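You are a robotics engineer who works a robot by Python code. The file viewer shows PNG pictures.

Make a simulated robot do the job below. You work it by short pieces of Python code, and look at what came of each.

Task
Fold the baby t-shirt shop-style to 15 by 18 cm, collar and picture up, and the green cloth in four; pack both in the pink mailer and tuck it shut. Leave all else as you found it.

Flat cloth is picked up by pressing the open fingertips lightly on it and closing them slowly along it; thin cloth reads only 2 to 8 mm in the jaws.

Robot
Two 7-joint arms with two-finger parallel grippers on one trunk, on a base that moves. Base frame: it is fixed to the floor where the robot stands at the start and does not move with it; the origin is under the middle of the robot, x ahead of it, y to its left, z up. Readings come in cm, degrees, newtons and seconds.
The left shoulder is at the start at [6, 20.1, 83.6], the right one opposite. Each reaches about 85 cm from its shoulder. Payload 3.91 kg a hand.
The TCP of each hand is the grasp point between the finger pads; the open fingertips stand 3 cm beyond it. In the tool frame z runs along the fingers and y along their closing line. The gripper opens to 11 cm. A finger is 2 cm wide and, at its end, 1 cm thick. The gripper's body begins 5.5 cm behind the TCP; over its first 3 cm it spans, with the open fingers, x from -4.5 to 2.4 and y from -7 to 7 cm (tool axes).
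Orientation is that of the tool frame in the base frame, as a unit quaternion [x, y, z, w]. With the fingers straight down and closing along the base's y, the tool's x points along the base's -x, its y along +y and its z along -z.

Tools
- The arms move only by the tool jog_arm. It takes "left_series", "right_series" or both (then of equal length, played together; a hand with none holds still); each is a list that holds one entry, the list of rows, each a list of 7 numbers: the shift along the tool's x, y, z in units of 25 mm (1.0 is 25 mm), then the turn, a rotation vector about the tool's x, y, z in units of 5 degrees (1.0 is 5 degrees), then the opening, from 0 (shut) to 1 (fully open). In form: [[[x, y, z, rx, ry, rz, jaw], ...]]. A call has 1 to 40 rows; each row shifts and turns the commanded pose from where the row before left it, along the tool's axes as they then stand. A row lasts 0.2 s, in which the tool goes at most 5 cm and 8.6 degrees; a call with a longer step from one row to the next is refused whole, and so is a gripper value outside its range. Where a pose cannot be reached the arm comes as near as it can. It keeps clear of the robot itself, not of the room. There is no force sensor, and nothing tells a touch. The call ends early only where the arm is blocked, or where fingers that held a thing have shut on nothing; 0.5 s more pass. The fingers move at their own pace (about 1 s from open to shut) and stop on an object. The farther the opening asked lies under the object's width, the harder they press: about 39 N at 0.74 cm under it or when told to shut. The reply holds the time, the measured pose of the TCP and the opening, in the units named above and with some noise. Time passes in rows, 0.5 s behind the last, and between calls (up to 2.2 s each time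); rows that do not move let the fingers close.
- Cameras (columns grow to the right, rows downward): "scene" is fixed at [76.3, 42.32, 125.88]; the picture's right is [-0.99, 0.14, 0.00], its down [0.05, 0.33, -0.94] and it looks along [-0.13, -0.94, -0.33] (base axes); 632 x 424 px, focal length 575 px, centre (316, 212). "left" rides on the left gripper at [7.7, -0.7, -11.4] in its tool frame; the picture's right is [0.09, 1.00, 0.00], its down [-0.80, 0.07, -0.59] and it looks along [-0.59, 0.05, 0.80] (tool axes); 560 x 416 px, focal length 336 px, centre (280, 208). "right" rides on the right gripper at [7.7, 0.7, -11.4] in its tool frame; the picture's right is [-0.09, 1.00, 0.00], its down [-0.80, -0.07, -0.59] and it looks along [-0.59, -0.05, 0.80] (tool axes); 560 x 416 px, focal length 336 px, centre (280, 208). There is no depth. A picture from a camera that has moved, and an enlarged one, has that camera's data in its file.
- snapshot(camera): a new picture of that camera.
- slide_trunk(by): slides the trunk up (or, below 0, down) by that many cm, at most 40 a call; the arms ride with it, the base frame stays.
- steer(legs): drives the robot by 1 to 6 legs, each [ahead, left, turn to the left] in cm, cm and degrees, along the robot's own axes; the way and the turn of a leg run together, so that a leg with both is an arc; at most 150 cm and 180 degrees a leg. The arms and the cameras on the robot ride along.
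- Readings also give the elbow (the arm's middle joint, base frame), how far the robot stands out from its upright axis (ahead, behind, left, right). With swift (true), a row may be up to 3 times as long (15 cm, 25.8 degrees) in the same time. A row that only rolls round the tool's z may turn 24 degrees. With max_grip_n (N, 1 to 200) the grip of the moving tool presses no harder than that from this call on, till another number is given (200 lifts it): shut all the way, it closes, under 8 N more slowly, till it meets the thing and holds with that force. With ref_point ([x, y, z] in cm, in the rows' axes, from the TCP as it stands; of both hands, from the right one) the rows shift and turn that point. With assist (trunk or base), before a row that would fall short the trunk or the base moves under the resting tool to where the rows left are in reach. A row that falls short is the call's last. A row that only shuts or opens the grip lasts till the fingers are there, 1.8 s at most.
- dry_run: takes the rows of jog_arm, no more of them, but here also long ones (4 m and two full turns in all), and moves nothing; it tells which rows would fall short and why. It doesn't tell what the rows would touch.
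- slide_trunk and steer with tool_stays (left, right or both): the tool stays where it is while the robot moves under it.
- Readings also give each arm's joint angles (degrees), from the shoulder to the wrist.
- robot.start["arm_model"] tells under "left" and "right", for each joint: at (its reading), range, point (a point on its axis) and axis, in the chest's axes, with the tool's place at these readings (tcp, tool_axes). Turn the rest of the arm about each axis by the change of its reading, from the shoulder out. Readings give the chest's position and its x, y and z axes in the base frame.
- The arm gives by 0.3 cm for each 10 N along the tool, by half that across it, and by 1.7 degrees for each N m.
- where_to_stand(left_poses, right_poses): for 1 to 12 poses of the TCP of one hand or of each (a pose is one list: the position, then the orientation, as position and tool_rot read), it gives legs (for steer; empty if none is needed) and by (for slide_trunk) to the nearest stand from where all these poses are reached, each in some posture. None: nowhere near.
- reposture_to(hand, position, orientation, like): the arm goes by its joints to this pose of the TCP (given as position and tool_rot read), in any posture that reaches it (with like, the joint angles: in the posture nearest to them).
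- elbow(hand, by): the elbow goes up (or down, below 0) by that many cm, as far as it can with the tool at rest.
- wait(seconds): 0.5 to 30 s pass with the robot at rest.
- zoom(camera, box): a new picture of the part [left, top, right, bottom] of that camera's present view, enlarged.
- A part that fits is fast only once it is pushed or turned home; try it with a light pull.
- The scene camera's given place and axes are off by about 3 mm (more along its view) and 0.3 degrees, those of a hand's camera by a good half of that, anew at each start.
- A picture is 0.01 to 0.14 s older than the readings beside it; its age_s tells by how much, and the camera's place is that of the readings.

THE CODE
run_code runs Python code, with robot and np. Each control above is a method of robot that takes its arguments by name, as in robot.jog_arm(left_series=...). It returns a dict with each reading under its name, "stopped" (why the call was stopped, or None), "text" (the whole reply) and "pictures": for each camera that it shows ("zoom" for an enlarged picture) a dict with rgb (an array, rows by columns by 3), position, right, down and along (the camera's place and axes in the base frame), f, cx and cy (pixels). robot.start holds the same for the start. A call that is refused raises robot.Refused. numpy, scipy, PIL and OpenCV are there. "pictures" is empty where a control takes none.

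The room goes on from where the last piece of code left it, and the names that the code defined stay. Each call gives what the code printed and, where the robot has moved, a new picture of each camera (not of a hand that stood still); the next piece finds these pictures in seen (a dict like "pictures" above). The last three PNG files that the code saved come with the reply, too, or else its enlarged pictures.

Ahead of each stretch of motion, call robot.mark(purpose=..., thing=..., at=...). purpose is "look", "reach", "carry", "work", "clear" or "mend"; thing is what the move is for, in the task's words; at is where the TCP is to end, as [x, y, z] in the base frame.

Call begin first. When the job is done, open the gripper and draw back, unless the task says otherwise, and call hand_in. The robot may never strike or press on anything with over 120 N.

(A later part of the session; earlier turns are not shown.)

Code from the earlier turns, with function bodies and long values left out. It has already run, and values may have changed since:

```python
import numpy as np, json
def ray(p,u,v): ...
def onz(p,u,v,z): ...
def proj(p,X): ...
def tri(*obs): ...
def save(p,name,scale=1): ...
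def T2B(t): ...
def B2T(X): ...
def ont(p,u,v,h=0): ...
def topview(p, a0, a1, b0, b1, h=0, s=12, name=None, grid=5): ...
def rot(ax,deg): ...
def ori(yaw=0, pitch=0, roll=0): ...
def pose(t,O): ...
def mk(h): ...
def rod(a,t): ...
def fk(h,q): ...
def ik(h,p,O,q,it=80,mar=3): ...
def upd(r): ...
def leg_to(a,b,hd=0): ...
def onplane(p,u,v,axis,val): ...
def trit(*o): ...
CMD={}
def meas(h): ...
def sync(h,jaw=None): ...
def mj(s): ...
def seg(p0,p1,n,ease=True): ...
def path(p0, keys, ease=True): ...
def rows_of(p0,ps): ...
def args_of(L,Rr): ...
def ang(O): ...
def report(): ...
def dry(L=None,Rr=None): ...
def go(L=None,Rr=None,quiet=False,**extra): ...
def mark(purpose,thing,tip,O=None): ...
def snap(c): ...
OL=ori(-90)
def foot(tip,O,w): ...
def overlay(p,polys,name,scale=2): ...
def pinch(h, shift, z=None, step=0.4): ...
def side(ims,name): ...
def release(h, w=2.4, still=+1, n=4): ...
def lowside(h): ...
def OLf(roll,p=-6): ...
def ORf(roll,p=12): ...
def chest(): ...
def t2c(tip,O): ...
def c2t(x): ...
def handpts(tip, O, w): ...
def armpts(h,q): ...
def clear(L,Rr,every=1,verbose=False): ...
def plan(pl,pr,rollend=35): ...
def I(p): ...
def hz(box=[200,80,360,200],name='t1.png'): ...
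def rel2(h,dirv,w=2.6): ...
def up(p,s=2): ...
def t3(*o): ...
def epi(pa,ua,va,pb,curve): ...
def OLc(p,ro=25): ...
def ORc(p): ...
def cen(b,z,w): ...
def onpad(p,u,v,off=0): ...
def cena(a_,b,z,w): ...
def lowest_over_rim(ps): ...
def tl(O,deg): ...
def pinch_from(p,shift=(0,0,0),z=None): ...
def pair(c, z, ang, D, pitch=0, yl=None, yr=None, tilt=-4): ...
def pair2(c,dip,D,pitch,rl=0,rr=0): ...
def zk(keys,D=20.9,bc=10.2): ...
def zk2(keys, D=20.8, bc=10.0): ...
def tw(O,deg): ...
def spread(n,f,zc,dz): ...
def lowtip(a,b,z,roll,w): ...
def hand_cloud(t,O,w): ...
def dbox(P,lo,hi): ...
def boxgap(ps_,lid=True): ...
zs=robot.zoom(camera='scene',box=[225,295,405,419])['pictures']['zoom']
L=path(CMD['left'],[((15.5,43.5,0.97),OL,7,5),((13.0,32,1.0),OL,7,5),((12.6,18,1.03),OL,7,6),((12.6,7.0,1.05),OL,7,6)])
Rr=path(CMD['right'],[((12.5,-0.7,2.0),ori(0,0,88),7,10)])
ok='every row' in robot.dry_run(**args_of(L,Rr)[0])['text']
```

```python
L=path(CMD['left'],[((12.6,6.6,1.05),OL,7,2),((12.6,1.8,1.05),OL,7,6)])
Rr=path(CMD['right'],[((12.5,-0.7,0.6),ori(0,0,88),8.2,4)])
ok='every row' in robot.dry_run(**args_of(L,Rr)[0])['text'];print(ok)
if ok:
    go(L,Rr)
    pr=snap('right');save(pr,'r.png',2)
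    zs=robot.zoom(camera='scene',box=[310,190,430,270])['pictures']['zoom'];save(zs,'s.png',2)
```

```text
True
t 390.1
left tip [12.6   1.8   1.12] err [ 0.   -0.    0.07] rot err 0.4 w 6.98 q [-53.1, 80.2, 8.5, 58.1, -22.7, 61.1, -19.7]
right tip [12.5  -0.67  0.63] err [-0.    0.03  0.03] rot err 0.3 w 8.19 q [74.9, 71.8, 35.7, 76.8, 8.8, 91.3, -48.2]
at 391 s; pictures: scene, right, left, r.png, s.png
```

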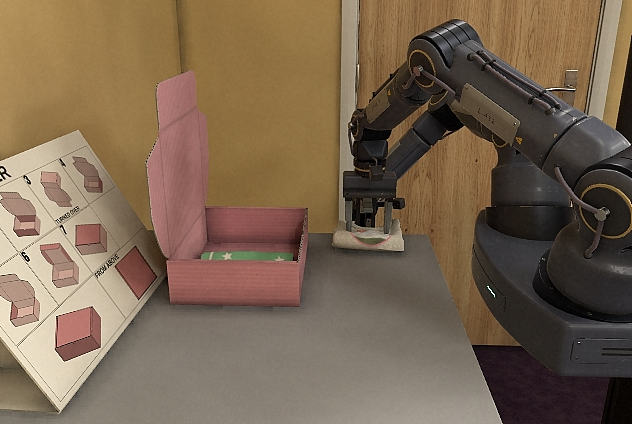

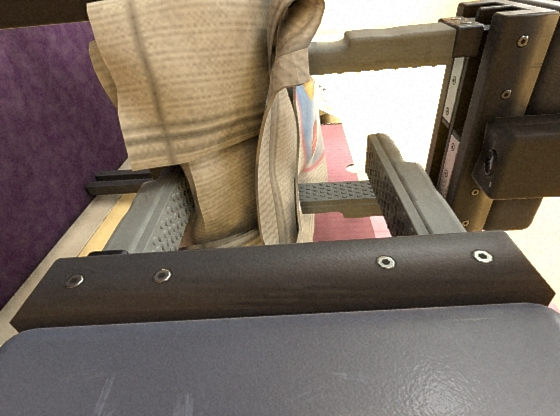

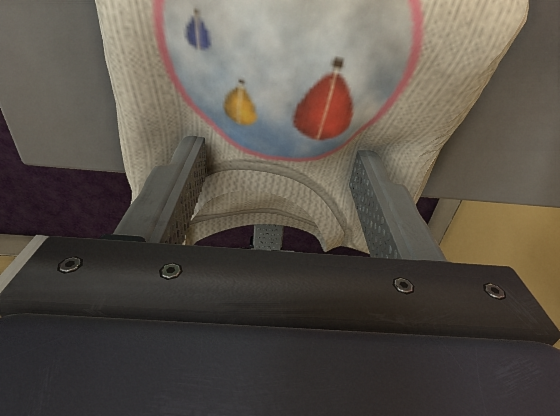

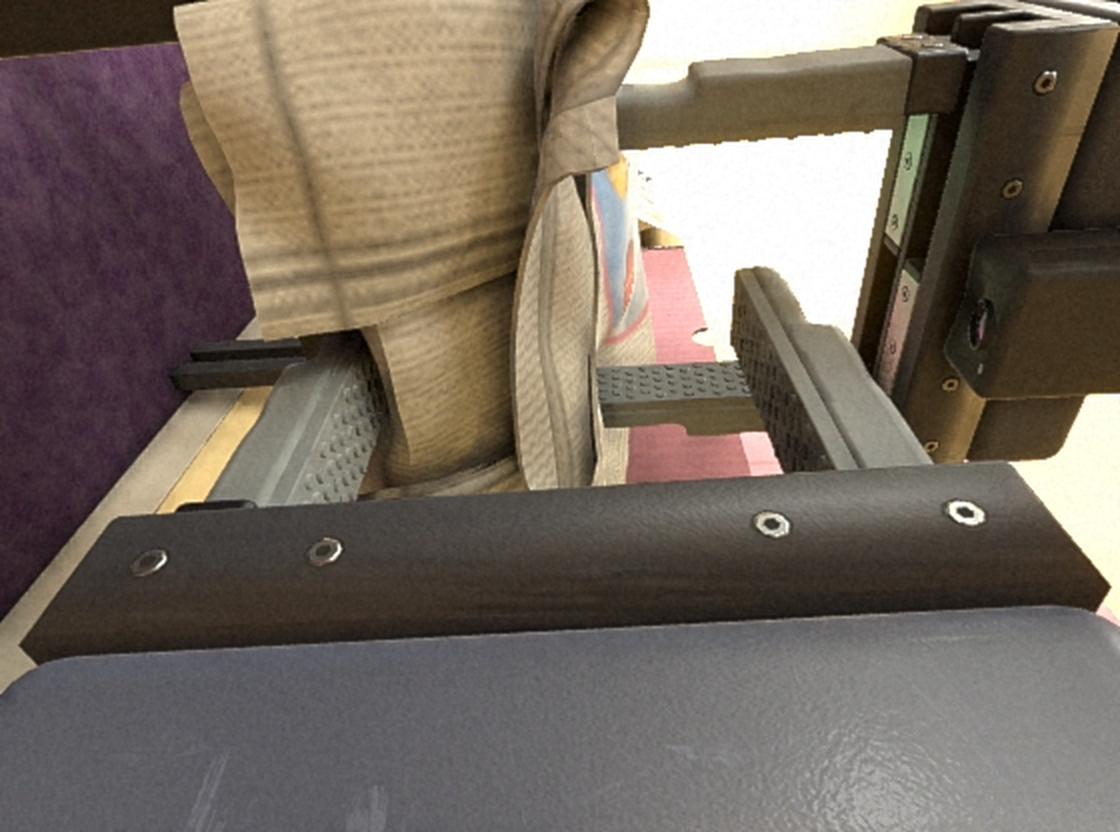

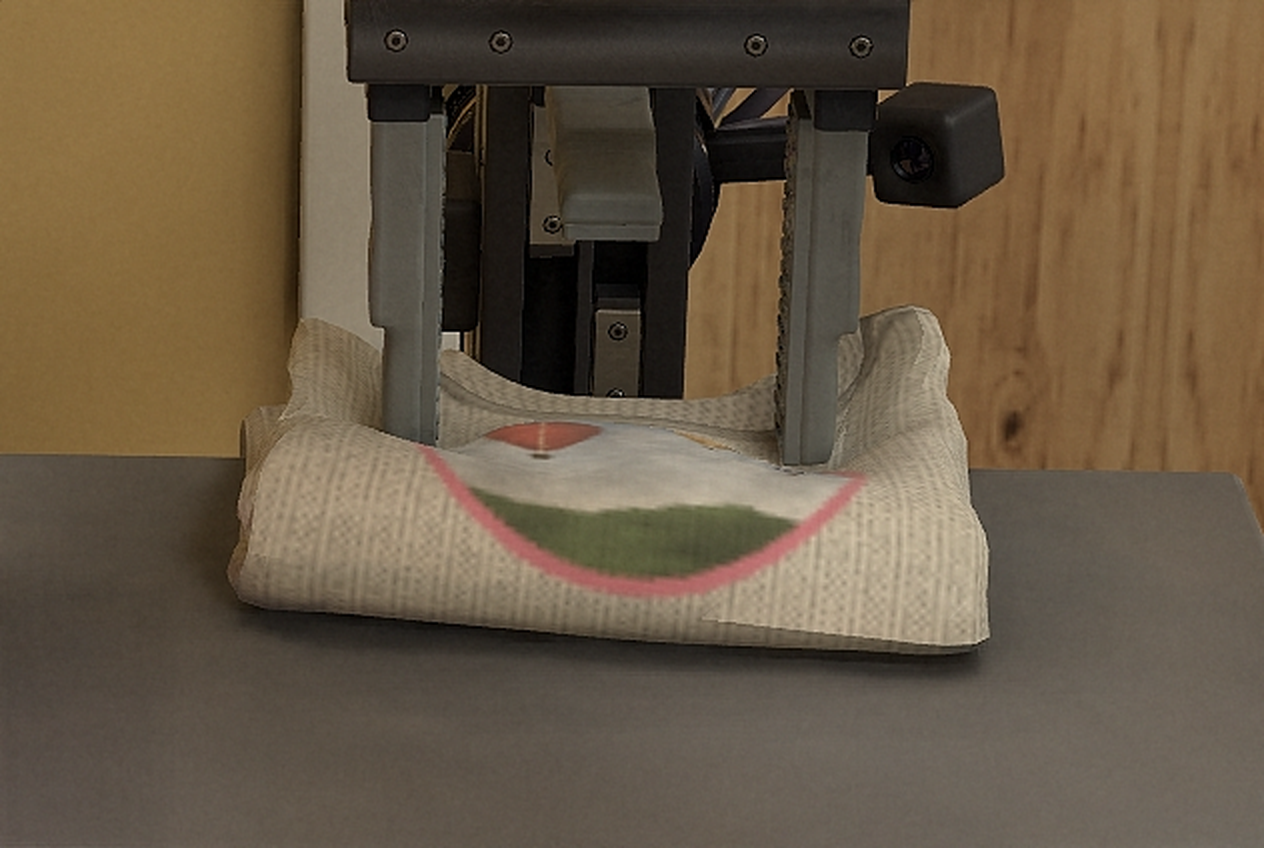

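```python
zr=robot.zoom(camera='right',box=[90,110,280,255])['pictures']['zoom'];save(zr,'r.png',2)
zl=robot.zoom(camera='left',box=[170,170,390,260])['pictures']['zoom'];save(zl,'l.png',2)
for a in(6,8,10.8):print(a,[onplane(pr,u/2,v/2,0,a) for u,v in((178,10),(235,200),(262,337))])
print('centre',[onplane(pr,u/2,v/2,0,a) for u,v,a in((375,328,11.3),(385,375,12),(405,450,13.5),(410,480,14.5))])
```

```text
6 [array([  6.  ,   8.56, -10.9 ]), array([  6.  , -10.7 ,  -0.67]), array([  6.  , -12.57,   0.26])]
8 [array([  8.  ,  45.05, -30.43]), array([ 8.  , -4.1 , -4.33]), array([ 8.  , -8.87, -1.95])]
10.8 [array([ 10.8 ,  96.13, -57.77]), array([10.8 ,  5.14, -9.46]), array([10.8 , -3.69, -5.06])]
centre [array([11.3 , -2.67, -3.17]), array([12.  , -3.43, -2.94]), array([13.5 , -4.07, -2.72]), array([14.5 , -3.91, -2.87])]
at 391 s; pictures: r.png, l.png
```

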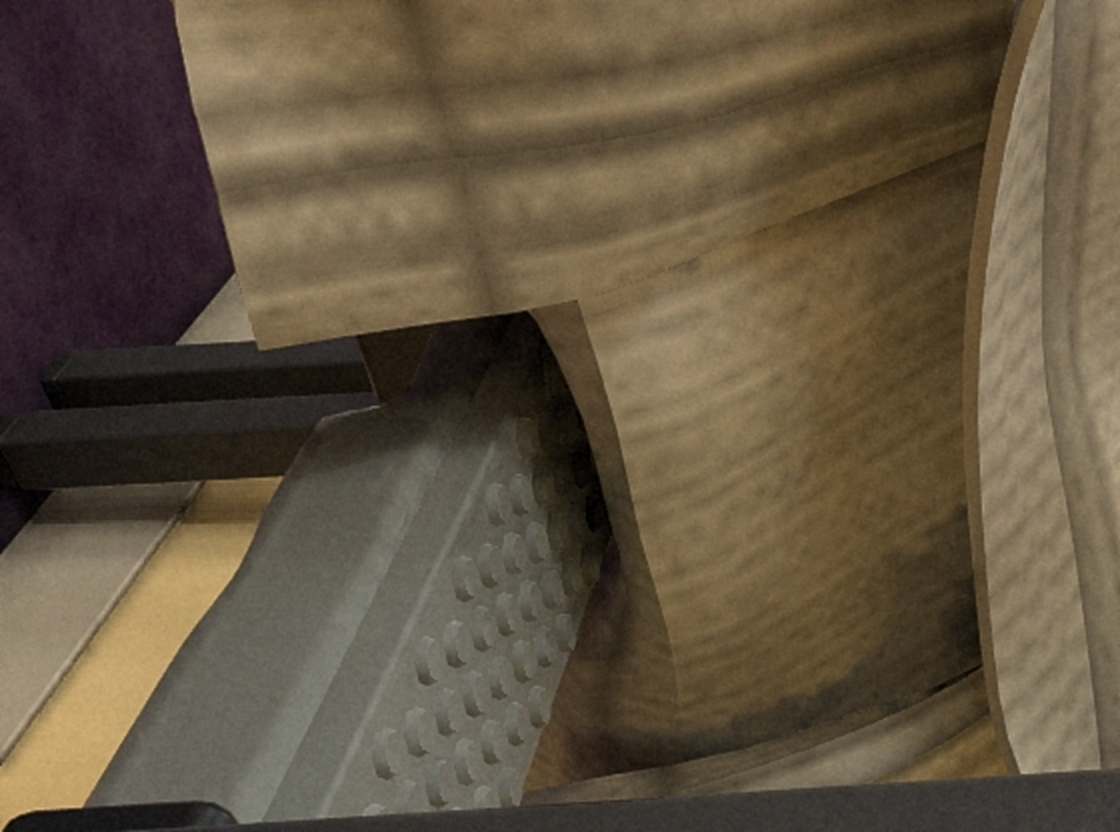

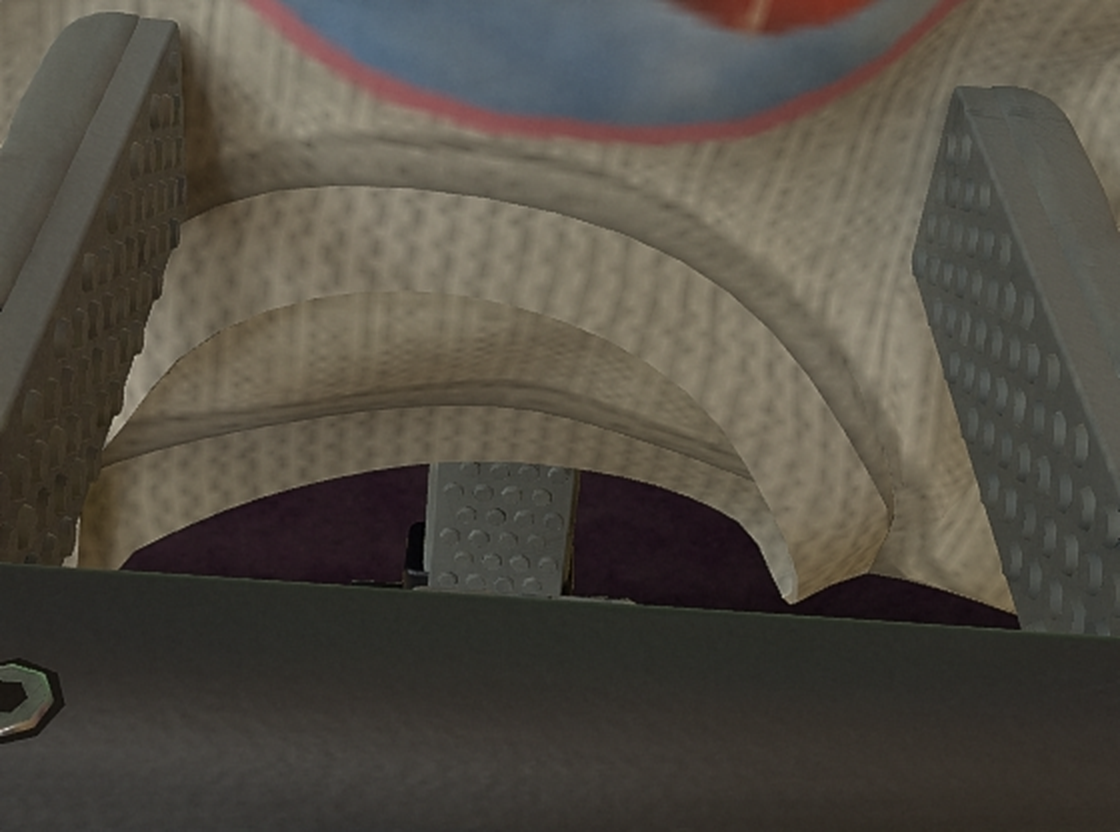

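```python
K=[((12.5,-0.8,-4.6,104,8.4),3),((12.5,-0.7,-5.7,122,8.6),4)]
Rr=path(CMD['right'],[(*lowtip(*k),n) for k,n in K])
K2=[((12.5,-0.75,-3.2,124,7.5),3),((12.5,-0.8,-0.4,122,6.0),4),((12.5,-0.65,0.0,104,5),3),((12.5,-0.6,0.1,88,4.2),3)]
R2=path(Rr[-1],[(*lowtip(*k),n) for k,n in K2])
dry(None,Rr+R2);clear(None,Rr+R2,2)
for p in(Rr+R2)[::2]:
    P=hand_cloud(*p);print(round(dbox(P,(-0.6,-0.15,-2.85),(70,92,0)),2),round(dbox(P,(0.8,1.3,-7.2),(69,91,0)),2),round(dbox(P,(0.8,1.3,-80),(5.2,5.2,0)),2),end=' | ')
```

```text
right_series 20 rows; max step 0.9 cm 6.0 deg
right hand would fall short: row 6, 7 (row 6: joint 6 at its end (1 is at the shoulder); short by 0.4 cm and 3.0 degrees; another posture of the arm reaches the last pose; with assist the robot looks for a place from which the rows are in reach)
arm gap [3.4 4.8 6.  7.  6.6 5.3 4.3 3.9 3.5 3.3] q [-53.  80.   9.  58. -23.  61. -20.] [ 88.  86.  67.  79. -16.  92. -25.]
1.03 1.92 6.59 | 1.87 1.86 6.57 | 2.65 1.81 6.55 | 2.9 1.47 6.47 | 1.44 1.5 6.48 | 0.4 1.56 6.49 | 0.15 1.6 6.5 | 0.25 1.7 6.53 | 0.26 1.71 6.53 | 0.31 1.76 6.54 |
at 391 s; pictures: scene
```

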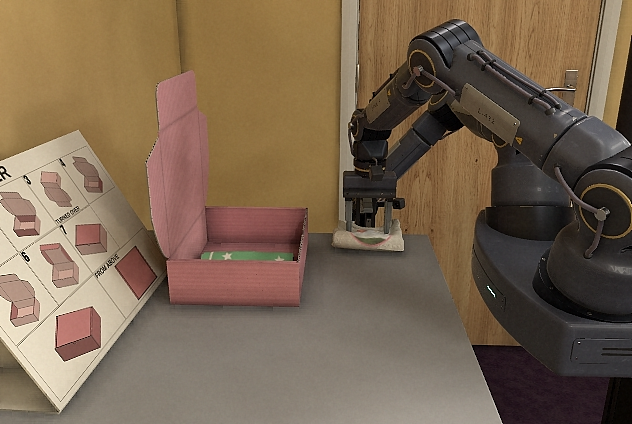

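```python
def lowtip(a,b,z,roll,w,skew=0):
    O=ori(0,0,roll)@rot([0,1,0],-skew);return (np.array([a,b,z])+O[:,1]*w/2,O,w)
print(lowtip(0,0,0,90,0,8)[1][:,2])
K=[((12.5,-0.85,-4.7,102,8.4,3),3),((12.5,-0.8,-5.9,117,8.6,8),4)]
Rr=path(CMD['right'],[(*lowtip(*k),n) for k,n in K])
K2=[((12.5,-1.0,-3.2,122,7.5,8),3),((12.5,-1.0,-0.4,122,6.0,6),4),((12.5,-0.8,0.0,104,5,2),3),((12.5,-0.65,0.1,88,4.2,0),3)]
R2=path(Rr[-1],[(*lowtip(*k),n) for k,n in K2])
dry(None,Rr+R2)
ok='every row' in robot.dry_run(**args_of(None,Rr+R2)[0])['text'];print(ok)
if ok:
    mark('reach','baby t-shirt',(12.5,-0.65,0.7),ori(0,0,88))
    go(None,Rr)
    pr=snap('right');save(pr,'r.png',2)
```

```text
[ 0.14  0.99 -0.  ]
right_series 20 rows; max step 0.8 cm 6.1 deg
every row is in reach
True
t 392.8
left tip [12.59  1.8   1.12] err [-0.01 -0.    0.07] rot err 0.4 w 6.98 q [-53.1, 80.2, 8.5, 58.2, -22.7, 61.0, -19.6]
right tip [12.42 -2.79 -2.  ] err [-0.08 -0.04  0.07] rot err 0.2 w 8.46 q [77.5, 93.1, 36.3, 58.0, 20.3, 111.6, -45.3]
at 393 s; pictures: scene, right, r.png
```

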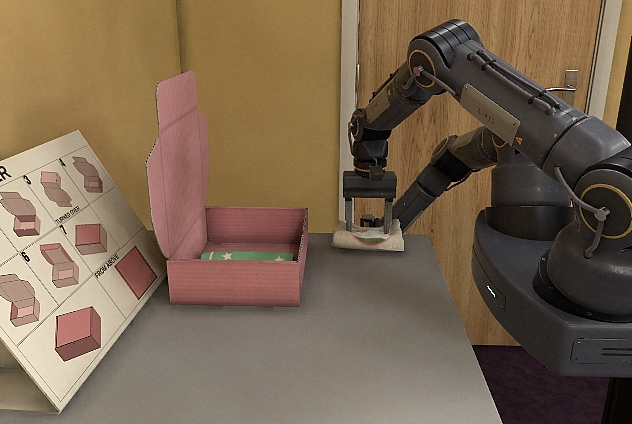

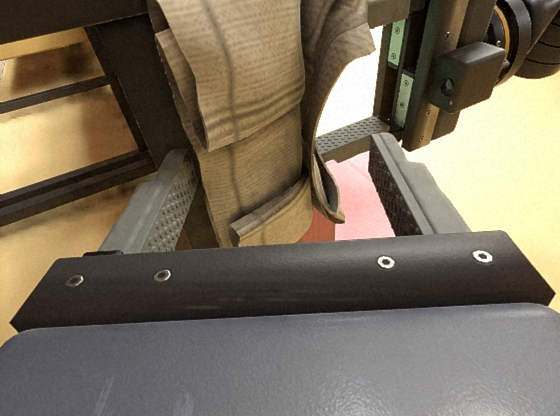

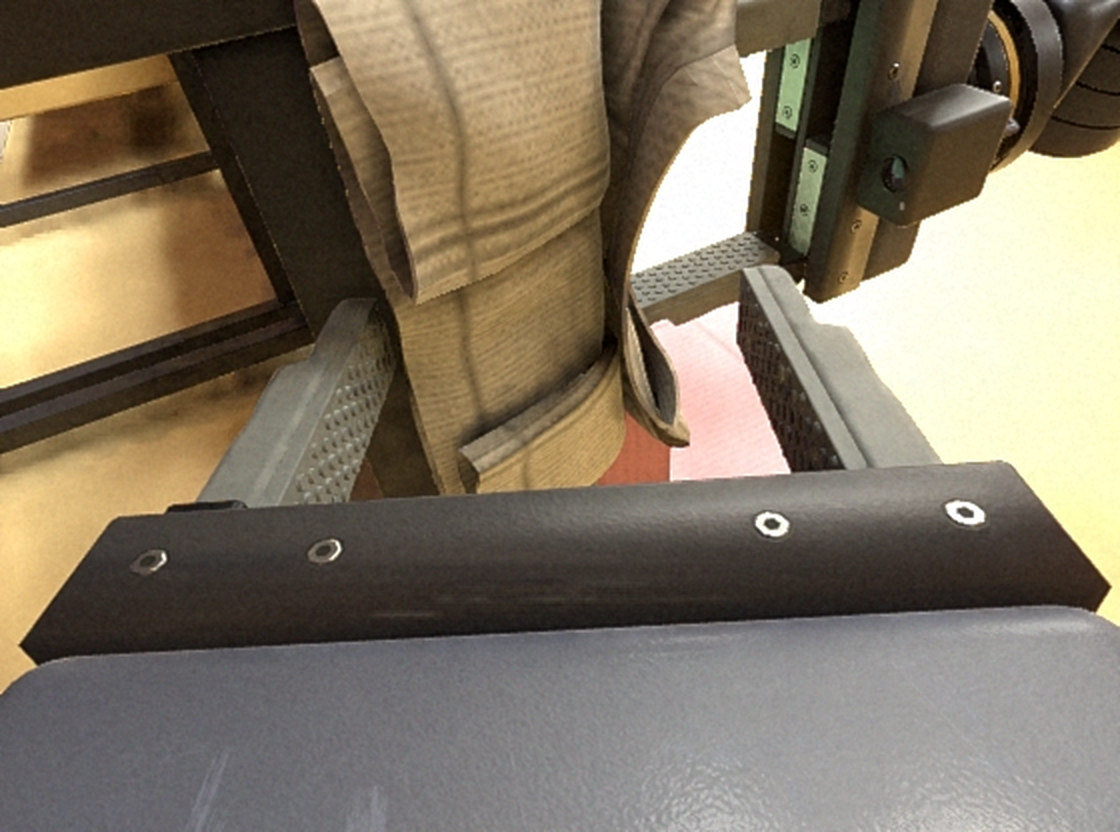

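```python
print(B2T(pr['position']))
for (u,v) in((385,290),(400,335),(408,380),(420,420),(440,490)):
    print((u,v),[onplane(pr,u/2,v/2,0,a).round(1) for a in(11.5,12.5,13.5,14.5,16)])
print('near flap corner',[onplane(pr,415/2,302/2,0,a).round(1) for a in(10.3,10.8,11.3)],'far flap',[onplane(pr,462/2,452/2,0,a).round(1) for a in(15,15.5,16)])
zr=robot.zoom(camera='right',box=[140,110,330,255])['pictures']['zoom'];save(zr,'r.png',2)
```

```text
[  2.72 -14.76  -7.44]
(385, 290) [array([11.5, -0.4, -5.5]), array([12.5,  1.2, -5.3]), array([13.5,  2.8, -5.1]), array([14.5,  4.5, -4.9]), array([16. ,  6.9, -4.5])]
(400, 335) [array([11.5, -2.4, -5.8]), array([12.5, -1. , -5.6]), array([13.5,  0.5, -5.4]), array([14.5,  1.9, -5.2]), array([16. ,  4. , -4.9])]
(408, 380) [array([11.5, -3.9, -6.1]), array([12.5, -2.7, -6. ]), array([13.5, -1.5, -5.8]), array([14.5, -0.2, -5.6]), array([16. ,  1.6, -5.4])]
(420, 420) [array([11.5, -5.2, -6.3]), array([12.5, -4.1, -6.1]), array([13.5, -3. , -6. ]), array([14.5, -1.9, -5.9]), array([16. , -0.3, -5.7])]
(440, 490) [array([11.5, -7. , -6.6]), array([12.5, -6.1, -6.5]), array([13.5, -5.2, -6.3]), array([14.5, -4.4, -6.2]), array([16. , -3. , -6.1])]
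near flap corner [array([10.3, -3.2, -5.4]), array([10.8, -2.4, -5.3]), array([11.3, -1.7, -5.1])] far flap [array([15. , -3. , -5.3]), array([15.5, -2.6, -5.2]), array([16. , -2.1, -5.1])]
at 393 s; pictures: r.png
```

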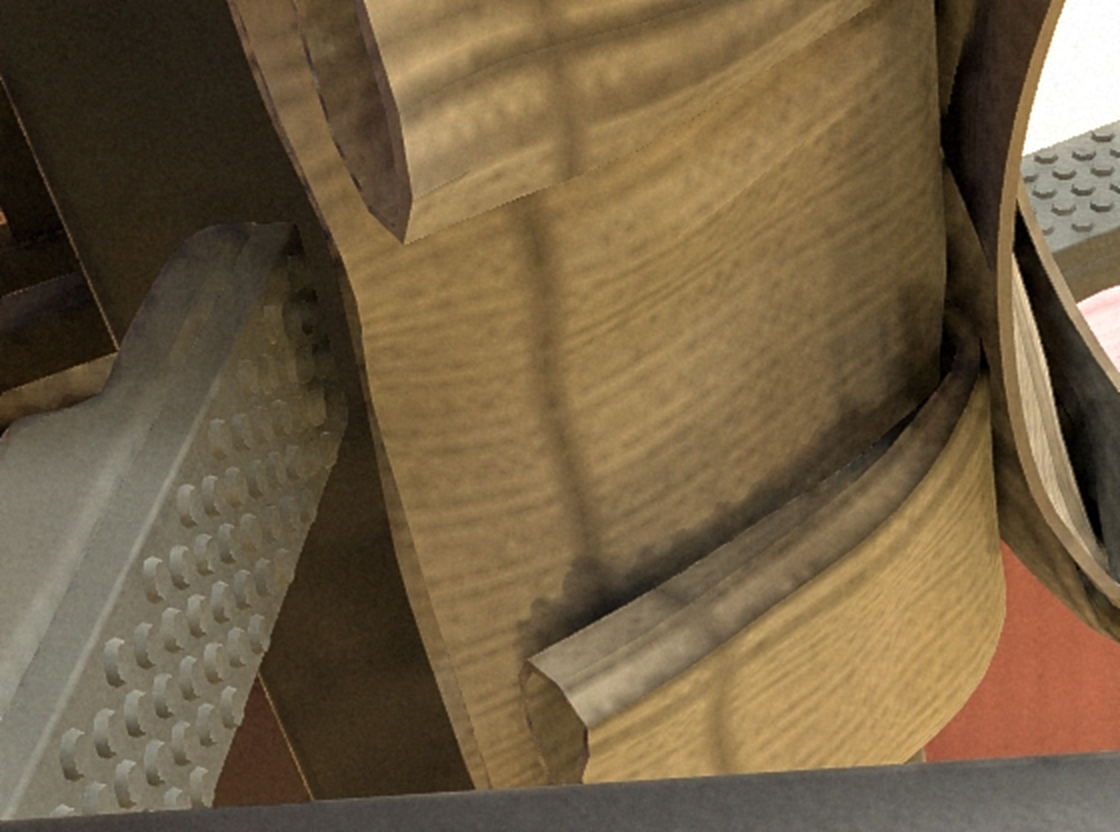

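```python
K=[((12.5,0.25,-5.3,118,8.6,8),3),((12.5,0.2,-4.6,120,8.4,8),2),((12.5,-1.0,-4.1,122,8.0,8),2),((12.5,-2.1,-3.4,123,7.5,8),2),((12.5,-1.5,-1.8,124,6.8,7),3),((12.5,-1.0,-0.3,122,6.0,6),3),((12.5,-0.8,0.0,104,5,2),3),((12.5,-0.65,0.1,88,4.2,0),3)]
Rr=path(CMD['right'],[(*lowtip(*k),n) for k,n in K])
dry(None,Rr)
print([ (round(dbox(hand_cloud(*p),(-0.6,-0.15,-2.85),(70,92,0)),1),round(dbox(hand_cloud(*p),(0.8,1.3,-7.2),(69,91,0)),1)) for p in Rr])
ok='every row' in robot.dry_run(**args_of(None,Rr)[0])['text'];print(ok)
if ok:
    go(None,Rr)
    pr=snap('right');save(pr,'r.png',2)
    zl=robot.zoom(camera='left',box=[150,130,410,260])['pictures']['zoom'];save(zl,'l.png',2)
```

```text
right_series 21 rows; max step 0.7 cm 6.1 deg
every row is in reach
[(np.float64(2.9), np.float64(1.2)), (np.float64(2.6), np.float64(0.7)), (np.float64(2.4), np.float64(0.5)), (np.float64(2.0), np.float64(0.4)), (np.float64(1.7), np.float64(0.5)), (np.float64(1.4), np.float64(1.0)), (np.float64(1.4), np.float64(1.7)), (np.float64(1.7), np.float64(2.3)), (np.float64(1.8), np.float64(2.7)), (np.float64(1.5), np.float64(2.7)), (np.float64(1.0), np.float64(2.4)), (np.float64(0.7), np.float64(2.1)), (np.float64(0.6), np.float64(2.0)), (np.float64(0.4), np.float64(1.9)), (np.float64(0.2), np.float64(1.7)), (np.float64(0.3), np.float64(1.8)), (np.float64(0.3), np.float64(1.8)), (np.float64(0.4), np.float64(1.8)), (np.float64(0.4), np.float64(1.8)), (np.float64(0.4), np.float64(1.8)), (np.float64(0.5), np.float64(2.0))]
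True
t 398.0
left tip [12.6  1.8  1.1] err [ 0.   -0.    0.05] rot err 0.4 w 6.98 q [-53.0, 80.3, 8.5, 58.2, -22.7, 60.9, -19.6]
right tip [12.42 -0.52  2.26] err [-0.08  0.06  0.06] rot err 0.3 w 4.21 q [77.6, 71.4, 41.0, 78.9, 5.9, 90.7, -44.2]
at 398 s; pictures: scene, right, r.png, l.png
```

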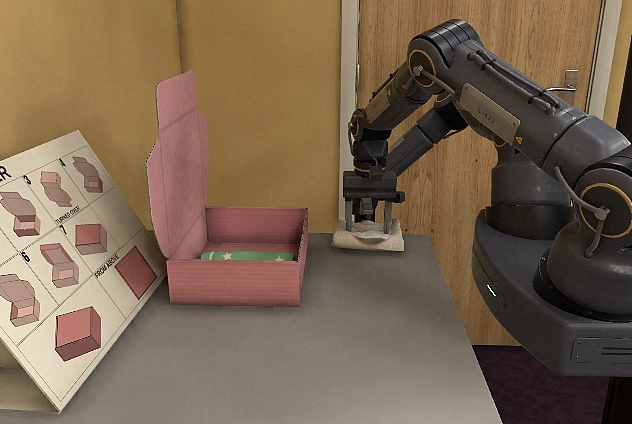

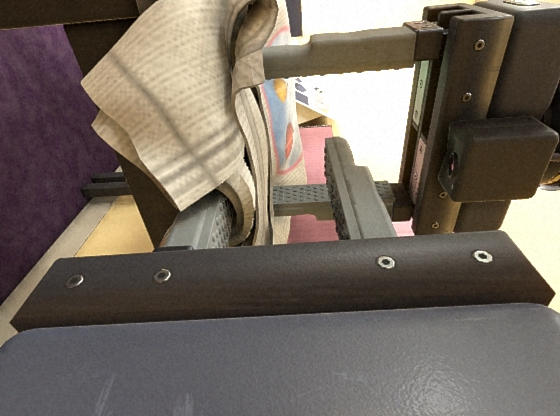

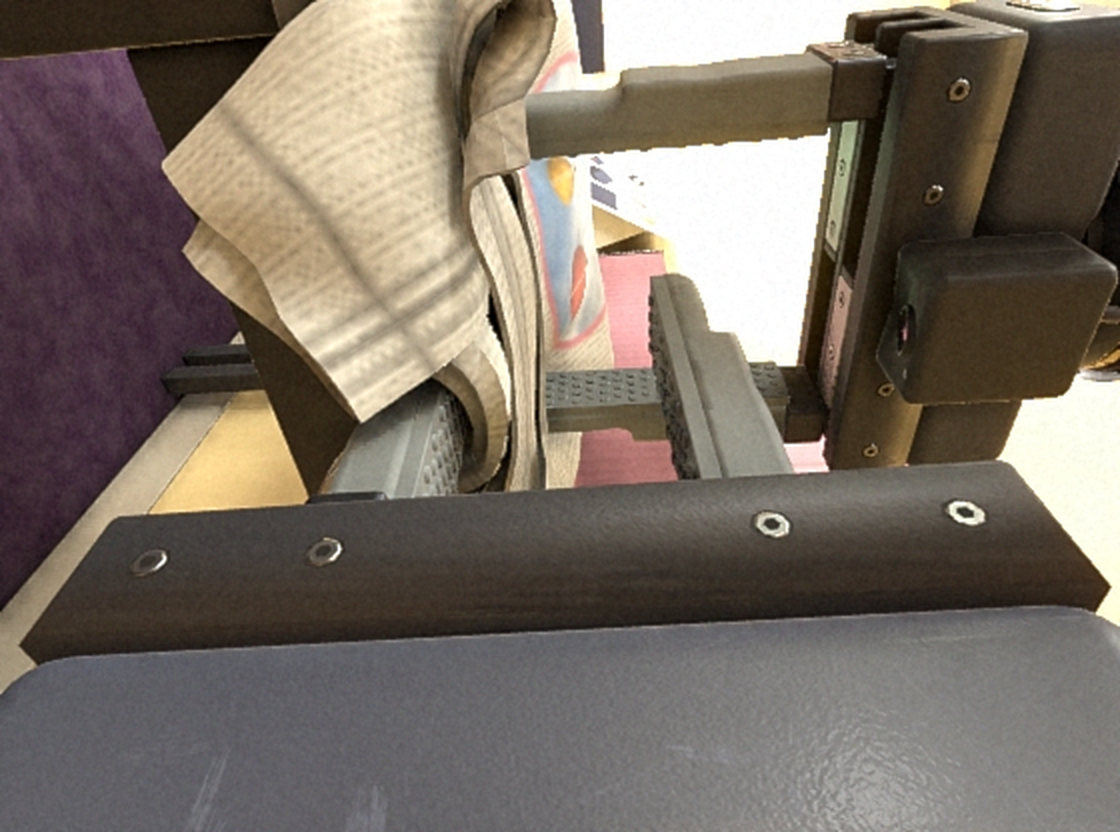

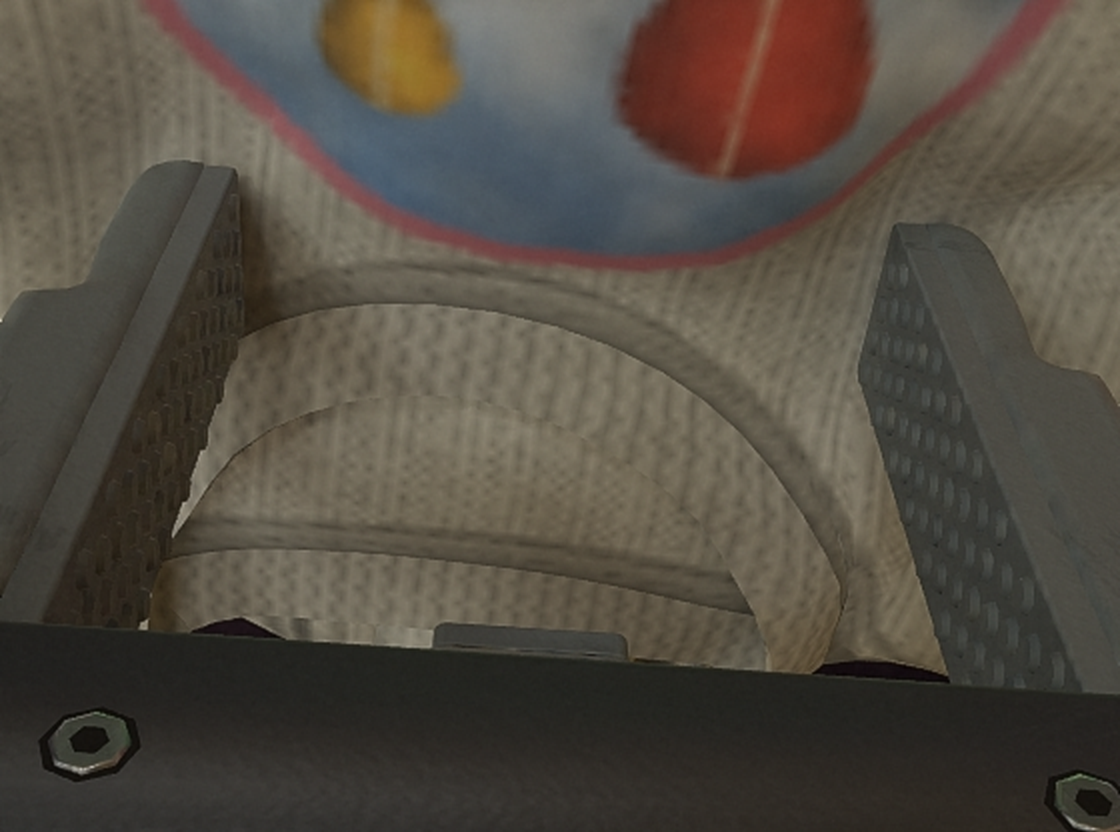

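```python
zr=robot.zoom(camera='right',box=[165,130,325,255])['pictures']['zoom'];save(zr,'r.png',2)
for (u,v) in((440,365),(470,395),(490,440),(475,480)):
    print((u,v),[onplane(pr,u/2,v/2,0,a).round(1) for a in(11.5,12.5,13.5,14.5)])
print('flap corner',[onplane(pr,360/2,420/2,0,a).round(1) for a in(9.5,10.3,10.8)])
```

```text
(440, 365) [array([11.5, -4. ,  0.1]), array([12.5, -2.3, -0.4]), array([13.5, -0.7, -0.9]), array([14.5,  1. , -1.4])]
(470, 395) [array([11.5, -5. ,  0.8]), array([12.5, -3.6,  0.4]), array([13.5, -2.1,  0.1]), array([14.5, -0.6, -0.3])]
(490, 440) [array([11.5, -6.4,  1.3]), array([12.5, -5.1,  1. ]), array([13.5, -3.8,  0.7]), array([14.5, -2.6,  0.4])]
(475, 480) [array([11.5, -7.4,  1.2]), array([12.5, -6.2,  0.9]), array([13.5, -5.1,  0.6]), array([14.5, -4. ,  0.3])]
flap corner [array([ 9.5, -8.4,  0.2]), array([10.3, -7.3, -0.3]), array([10.8, -6.6, -0.6])]
at 398 s; pictures: r.png
```

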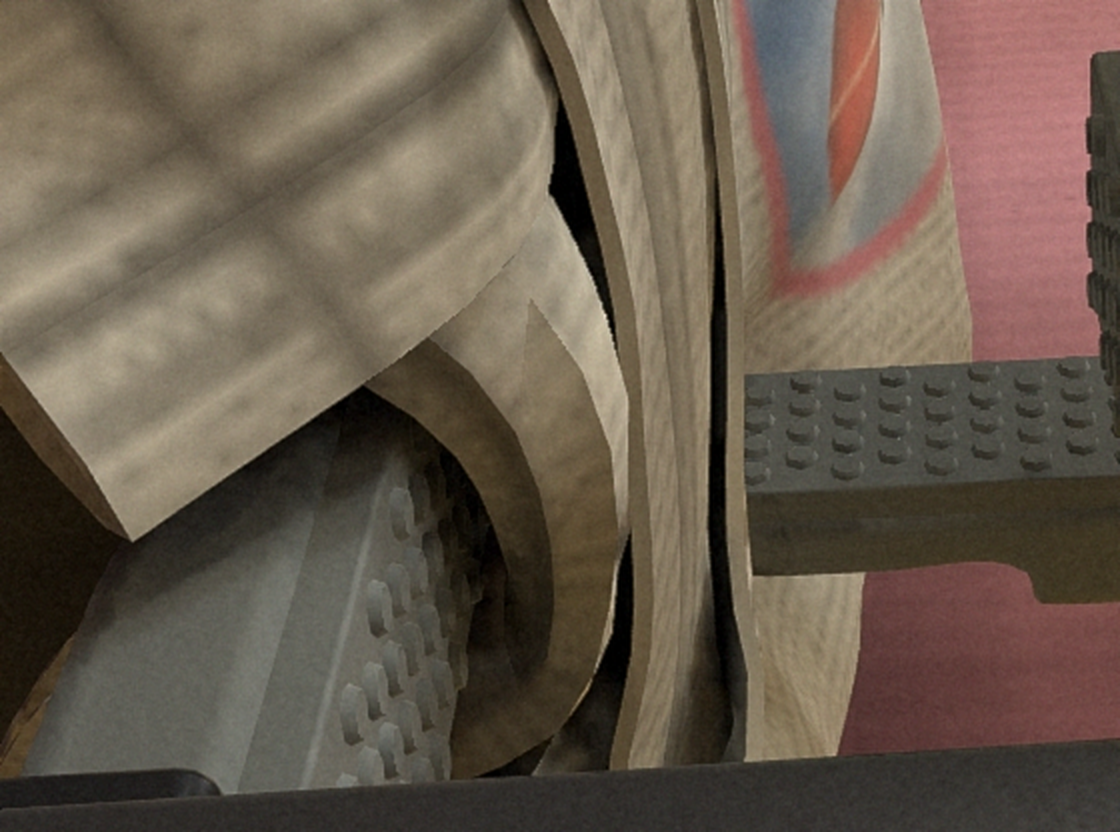

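```python
L=path(CMD['left'],[((12.6,13.0,1.03),OL,7,8)])
ang=180*(lambda s:s*s*(3-2*s)*0.6+0.4*s)(np.arange(1,17)/16)
L+=[(np.array([12.6,13.0,1.03]),ori(-90+x),7) for x in ang]
Rr=[CMD['right']]*7+path(CMD['right'],[((12.5,-0.8,1.2),ori(0,0,90),7.5,6)])
dry(L,Rr);clear(L,Rr,3)
ok='every row' in robot.dry_run(**args_of(L,Rr)[0])['text'];print(ok)
if ok:
    mark('mend','baby t-shirt',(12.6,13,1),ori(90))
    go(L,Rr)
    zs=robot.zoom(camera='scene',box=[300,200,450,300])['pictures']['zoom'];save(zs,'s.png',2)
    pl=snap('left');topview(pl,2,24,1,25,1.8,32,'t1.png',1)
```

```text
left_series 24 rows; max step 2.1 cm 14.6 deg
right_series 24 rows; max step 0.3 cm 0.3 deg
every row is in reach
arm gap [ 3.4  5.9 10.  10.   8.   8.2  9.5  9.2] q [-72.  72. -34.  86.  29.  47. 122.] [ 77.  74.  40.  76.   6.  93. -45.]
True
t 403.4
left tip [12.6  13.03  1.07] err [-0.    0.03  0.04] rot err 0.2 w 6.94 q [-72.0, 72.0, -33.6, 86.0, 28.4, 47.6, 122.2]
right tip [12.5  -0.75  1.27] err [-0.    0.05  0.07] rot err 0.2 w 7.49 q [77.1, 73.9, 40.4, 76.2, 5.9, 92.6, -44.5]
at 404 s; pictures: scene, right, left, s.png, t1.png
```

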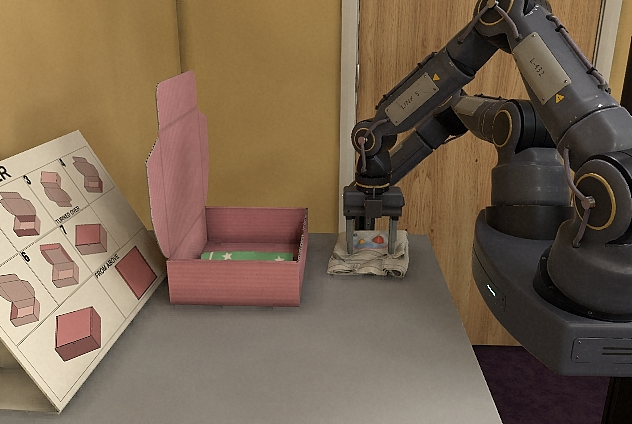

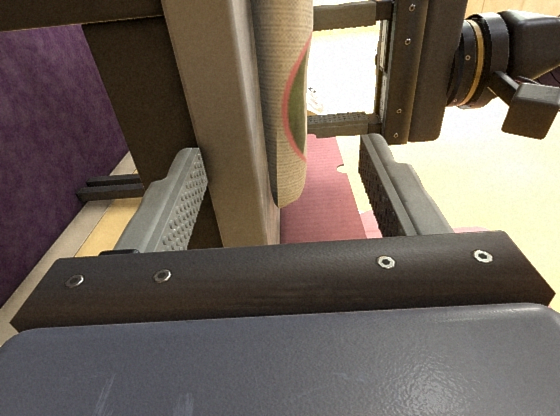

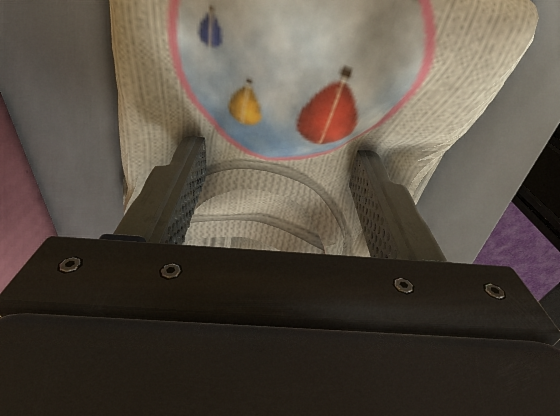

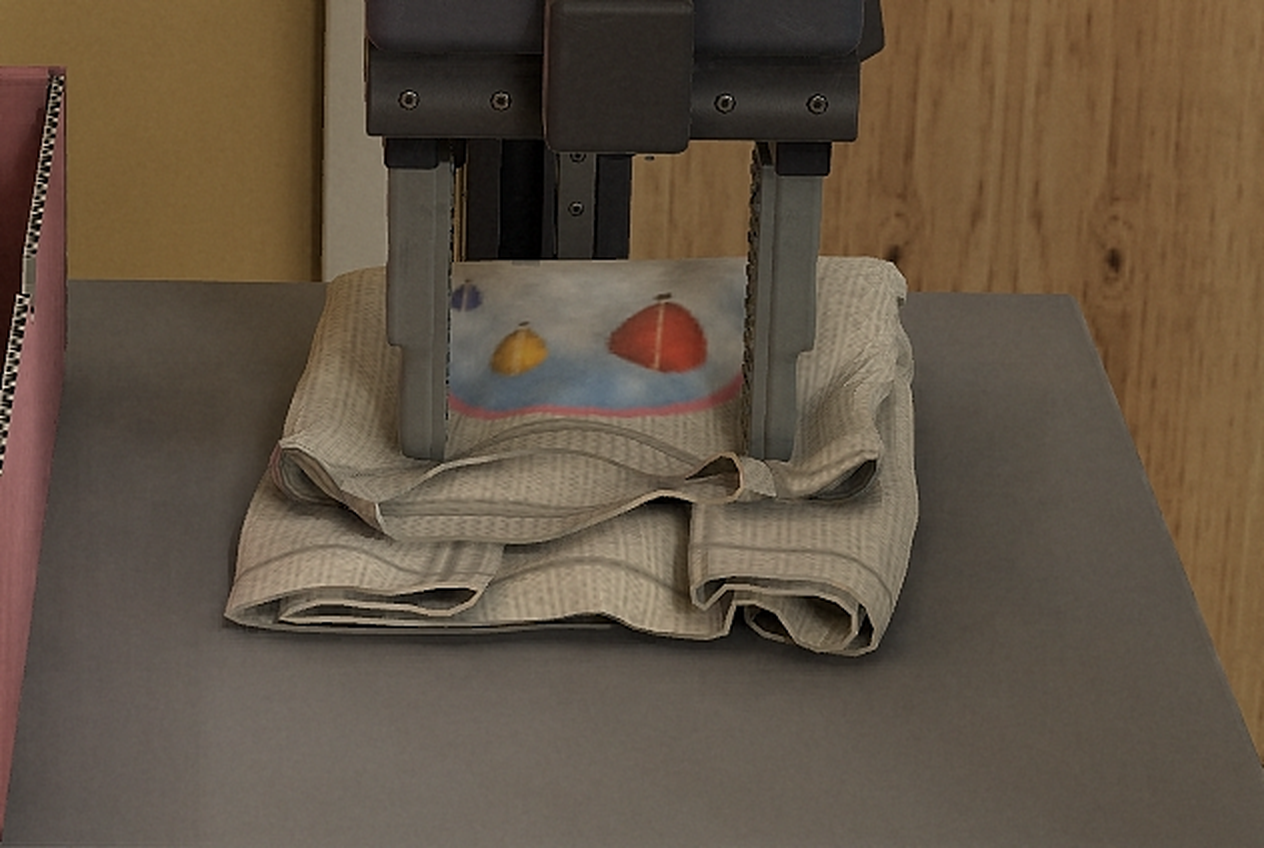

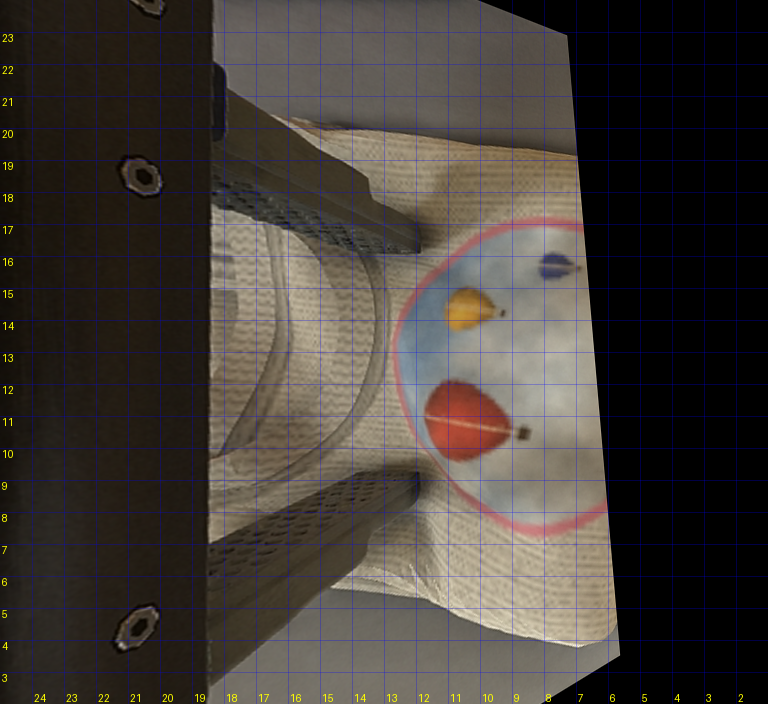

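```python
L=path(CMD['left'],[((12.6,8.5,1.03),ori(96),7,4),((12.6,4.0,1.03),ori(97),7,5)])
ok='every row' in robot.dry_run(**args_of(L,None)[0])['text'];print(ok)
if ok:
    mark('carry','baby t-shirt',(12.6,4,1),ori(97))
    go(L,None)
    pr=snap('right');save(pr,'r.png',2)
    zs=robot.zoom(camera='scene',box=[300,190,450,290])['pictures']['zoom'];save(zs,'s.png',2)
    pl=snap('left');topview(pl,2,24,-8,14,1.8,32,'t1.png',1)
```

```text
True
t 405.6
left tip [12.64  4.13  1.11] err [0.04 0.13 0.08] rot err 0.3 w 6.94 q [-73.7, 82.2, -34.8, 64.9, 29.9, 59.1, 138.4]
right tip [12.5  -0.75  1.27] err [-0.    0.05  0.07] rot err 0.2 w 7.49 q [77.1, 73.8, 40.4, 76.2, 5.9, 92.5, -44.5]
at 406 s; pictures: scene, left, r.png, s.png, t1.png
```

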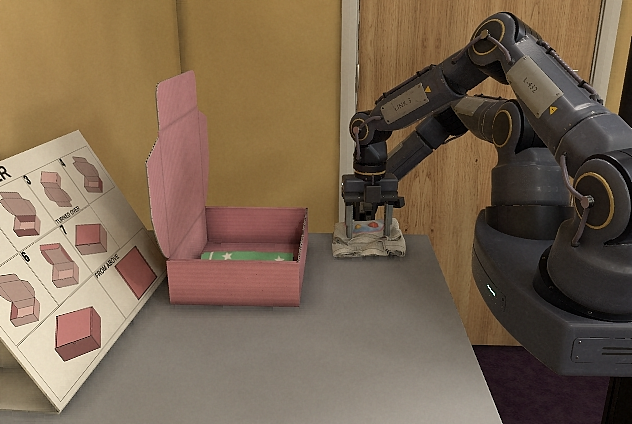

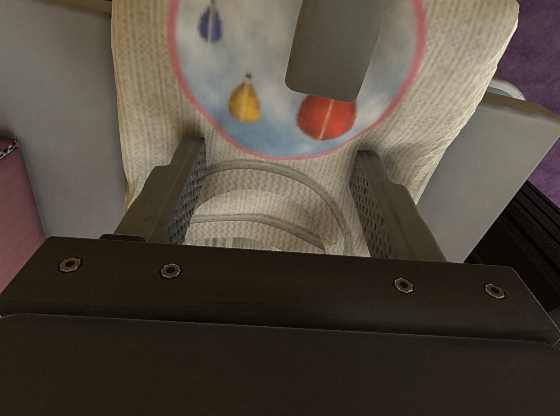

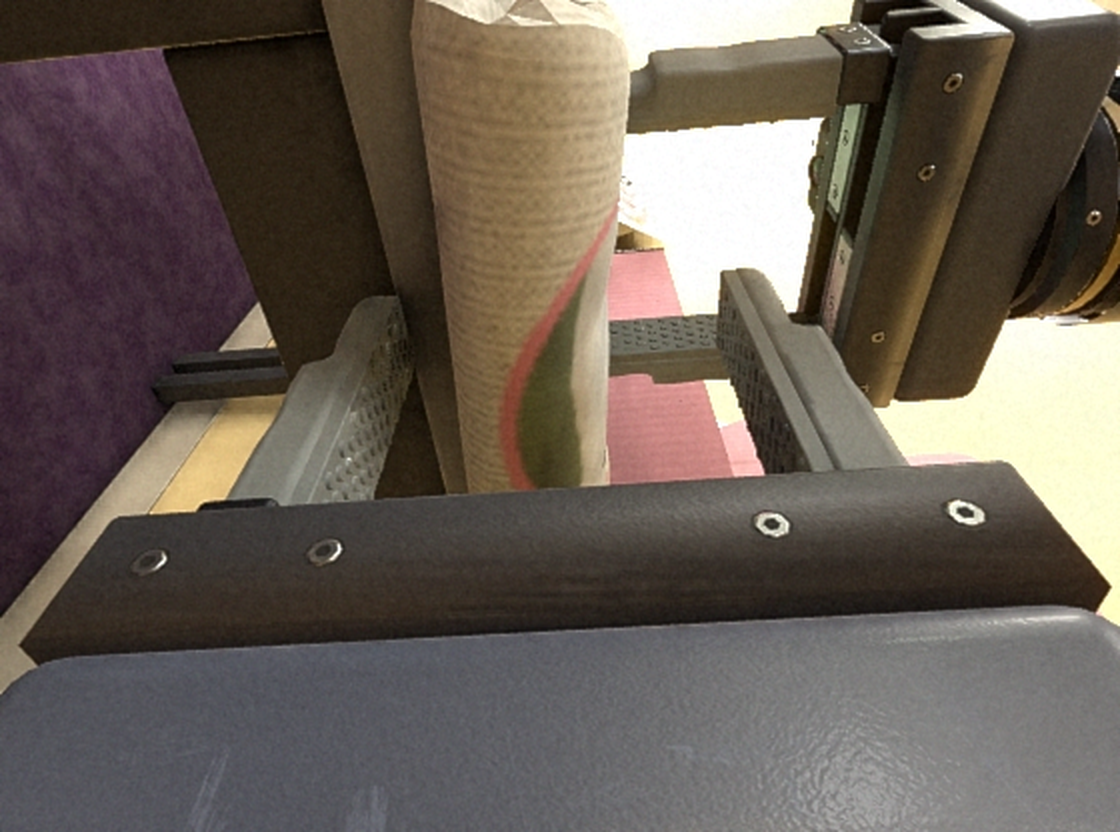

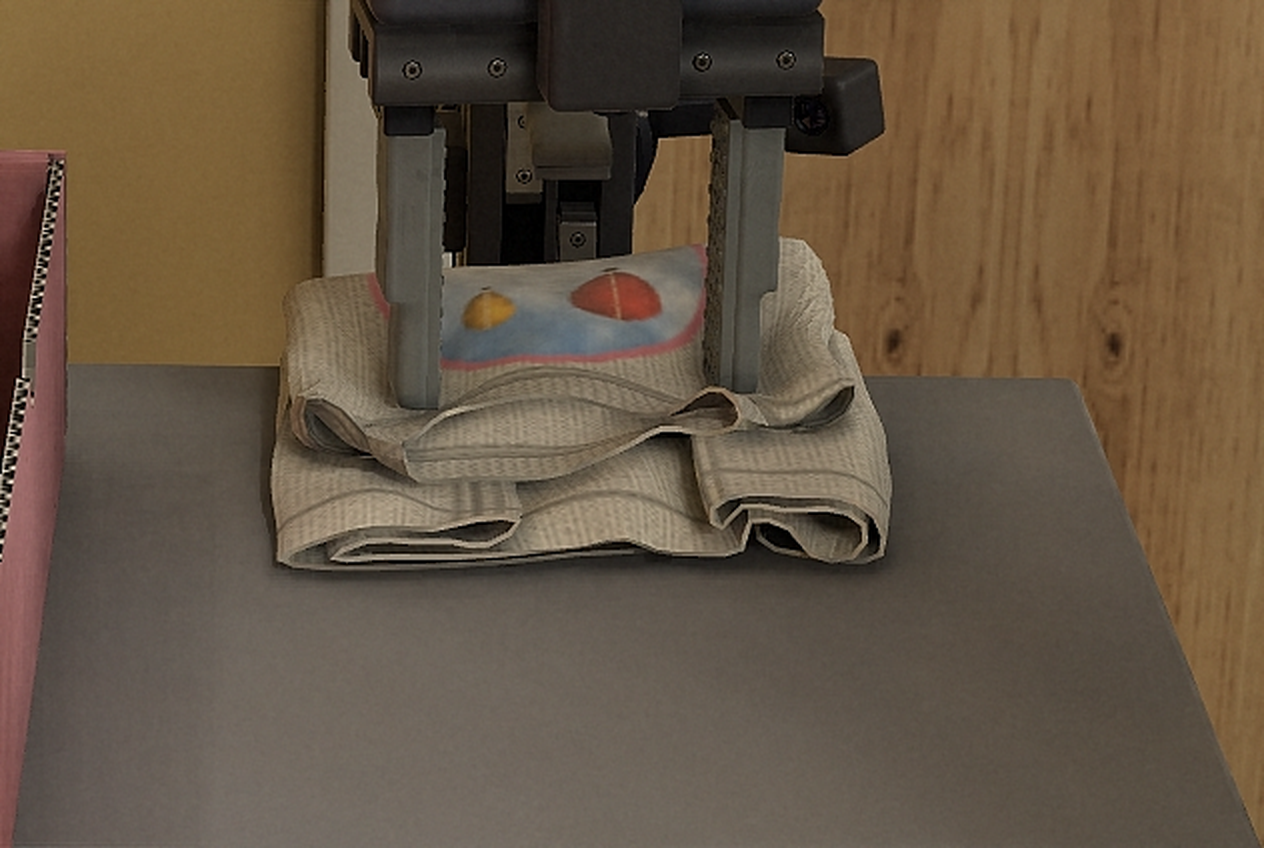

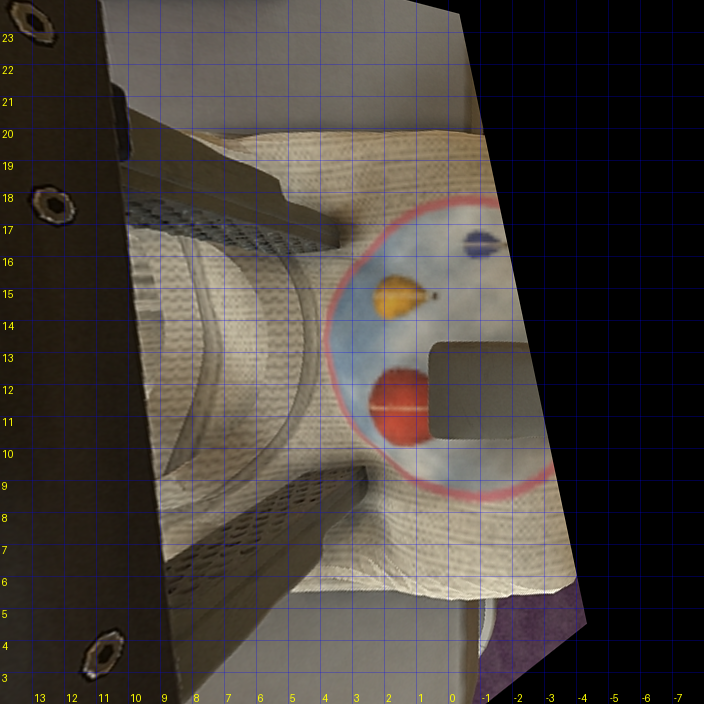

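```python
L=path(CMD['left'],[((12.6,3.1,1.03),ori(97),7,3)])
Rr=[CMD['right']]*2+path(CMD['right'],[(*lowtip(12.7,-0.65,-0.9,90,5.2),3),(*lowtip(12.7,-0.65,-0.1,88,3.4),3),((12.7,-0.6,0.7),ori(0,0,88),0,7)])
Rr+=[Rr[-1]]*2
L+=[L[-1]]*(len(Rr)-len(L))
L+=path(L[-1],[((12.6,4.0,6),ori(92),7,3),((13,22,15),ori(5,0,-5),5,11),((17,46,22),ori(-90,0,-25),4,12)])
dry(L,Rr);clear(L,Rr,3)
print(len(L))
```

```text
left_series 43 rows; max step 2.9 cm 8.0 deg
right_series 43 rows; max step 0.3 cm 0.7 deg
Traceback (most recent call last):
  File "code162", line 6, in <module>
    dry(L,Rr);clear(L,Rr,3)
    ~~~^^^^^^
  File "code15", line 47, in dry
    print(robot.dry_run(**kw)['text'])
          ~~~~~~~~~~~~~^^^^^^
Refused: the rows must be a list of 1 to 40 entries
at 406 s; pictures: none, as the robot has not moved
```

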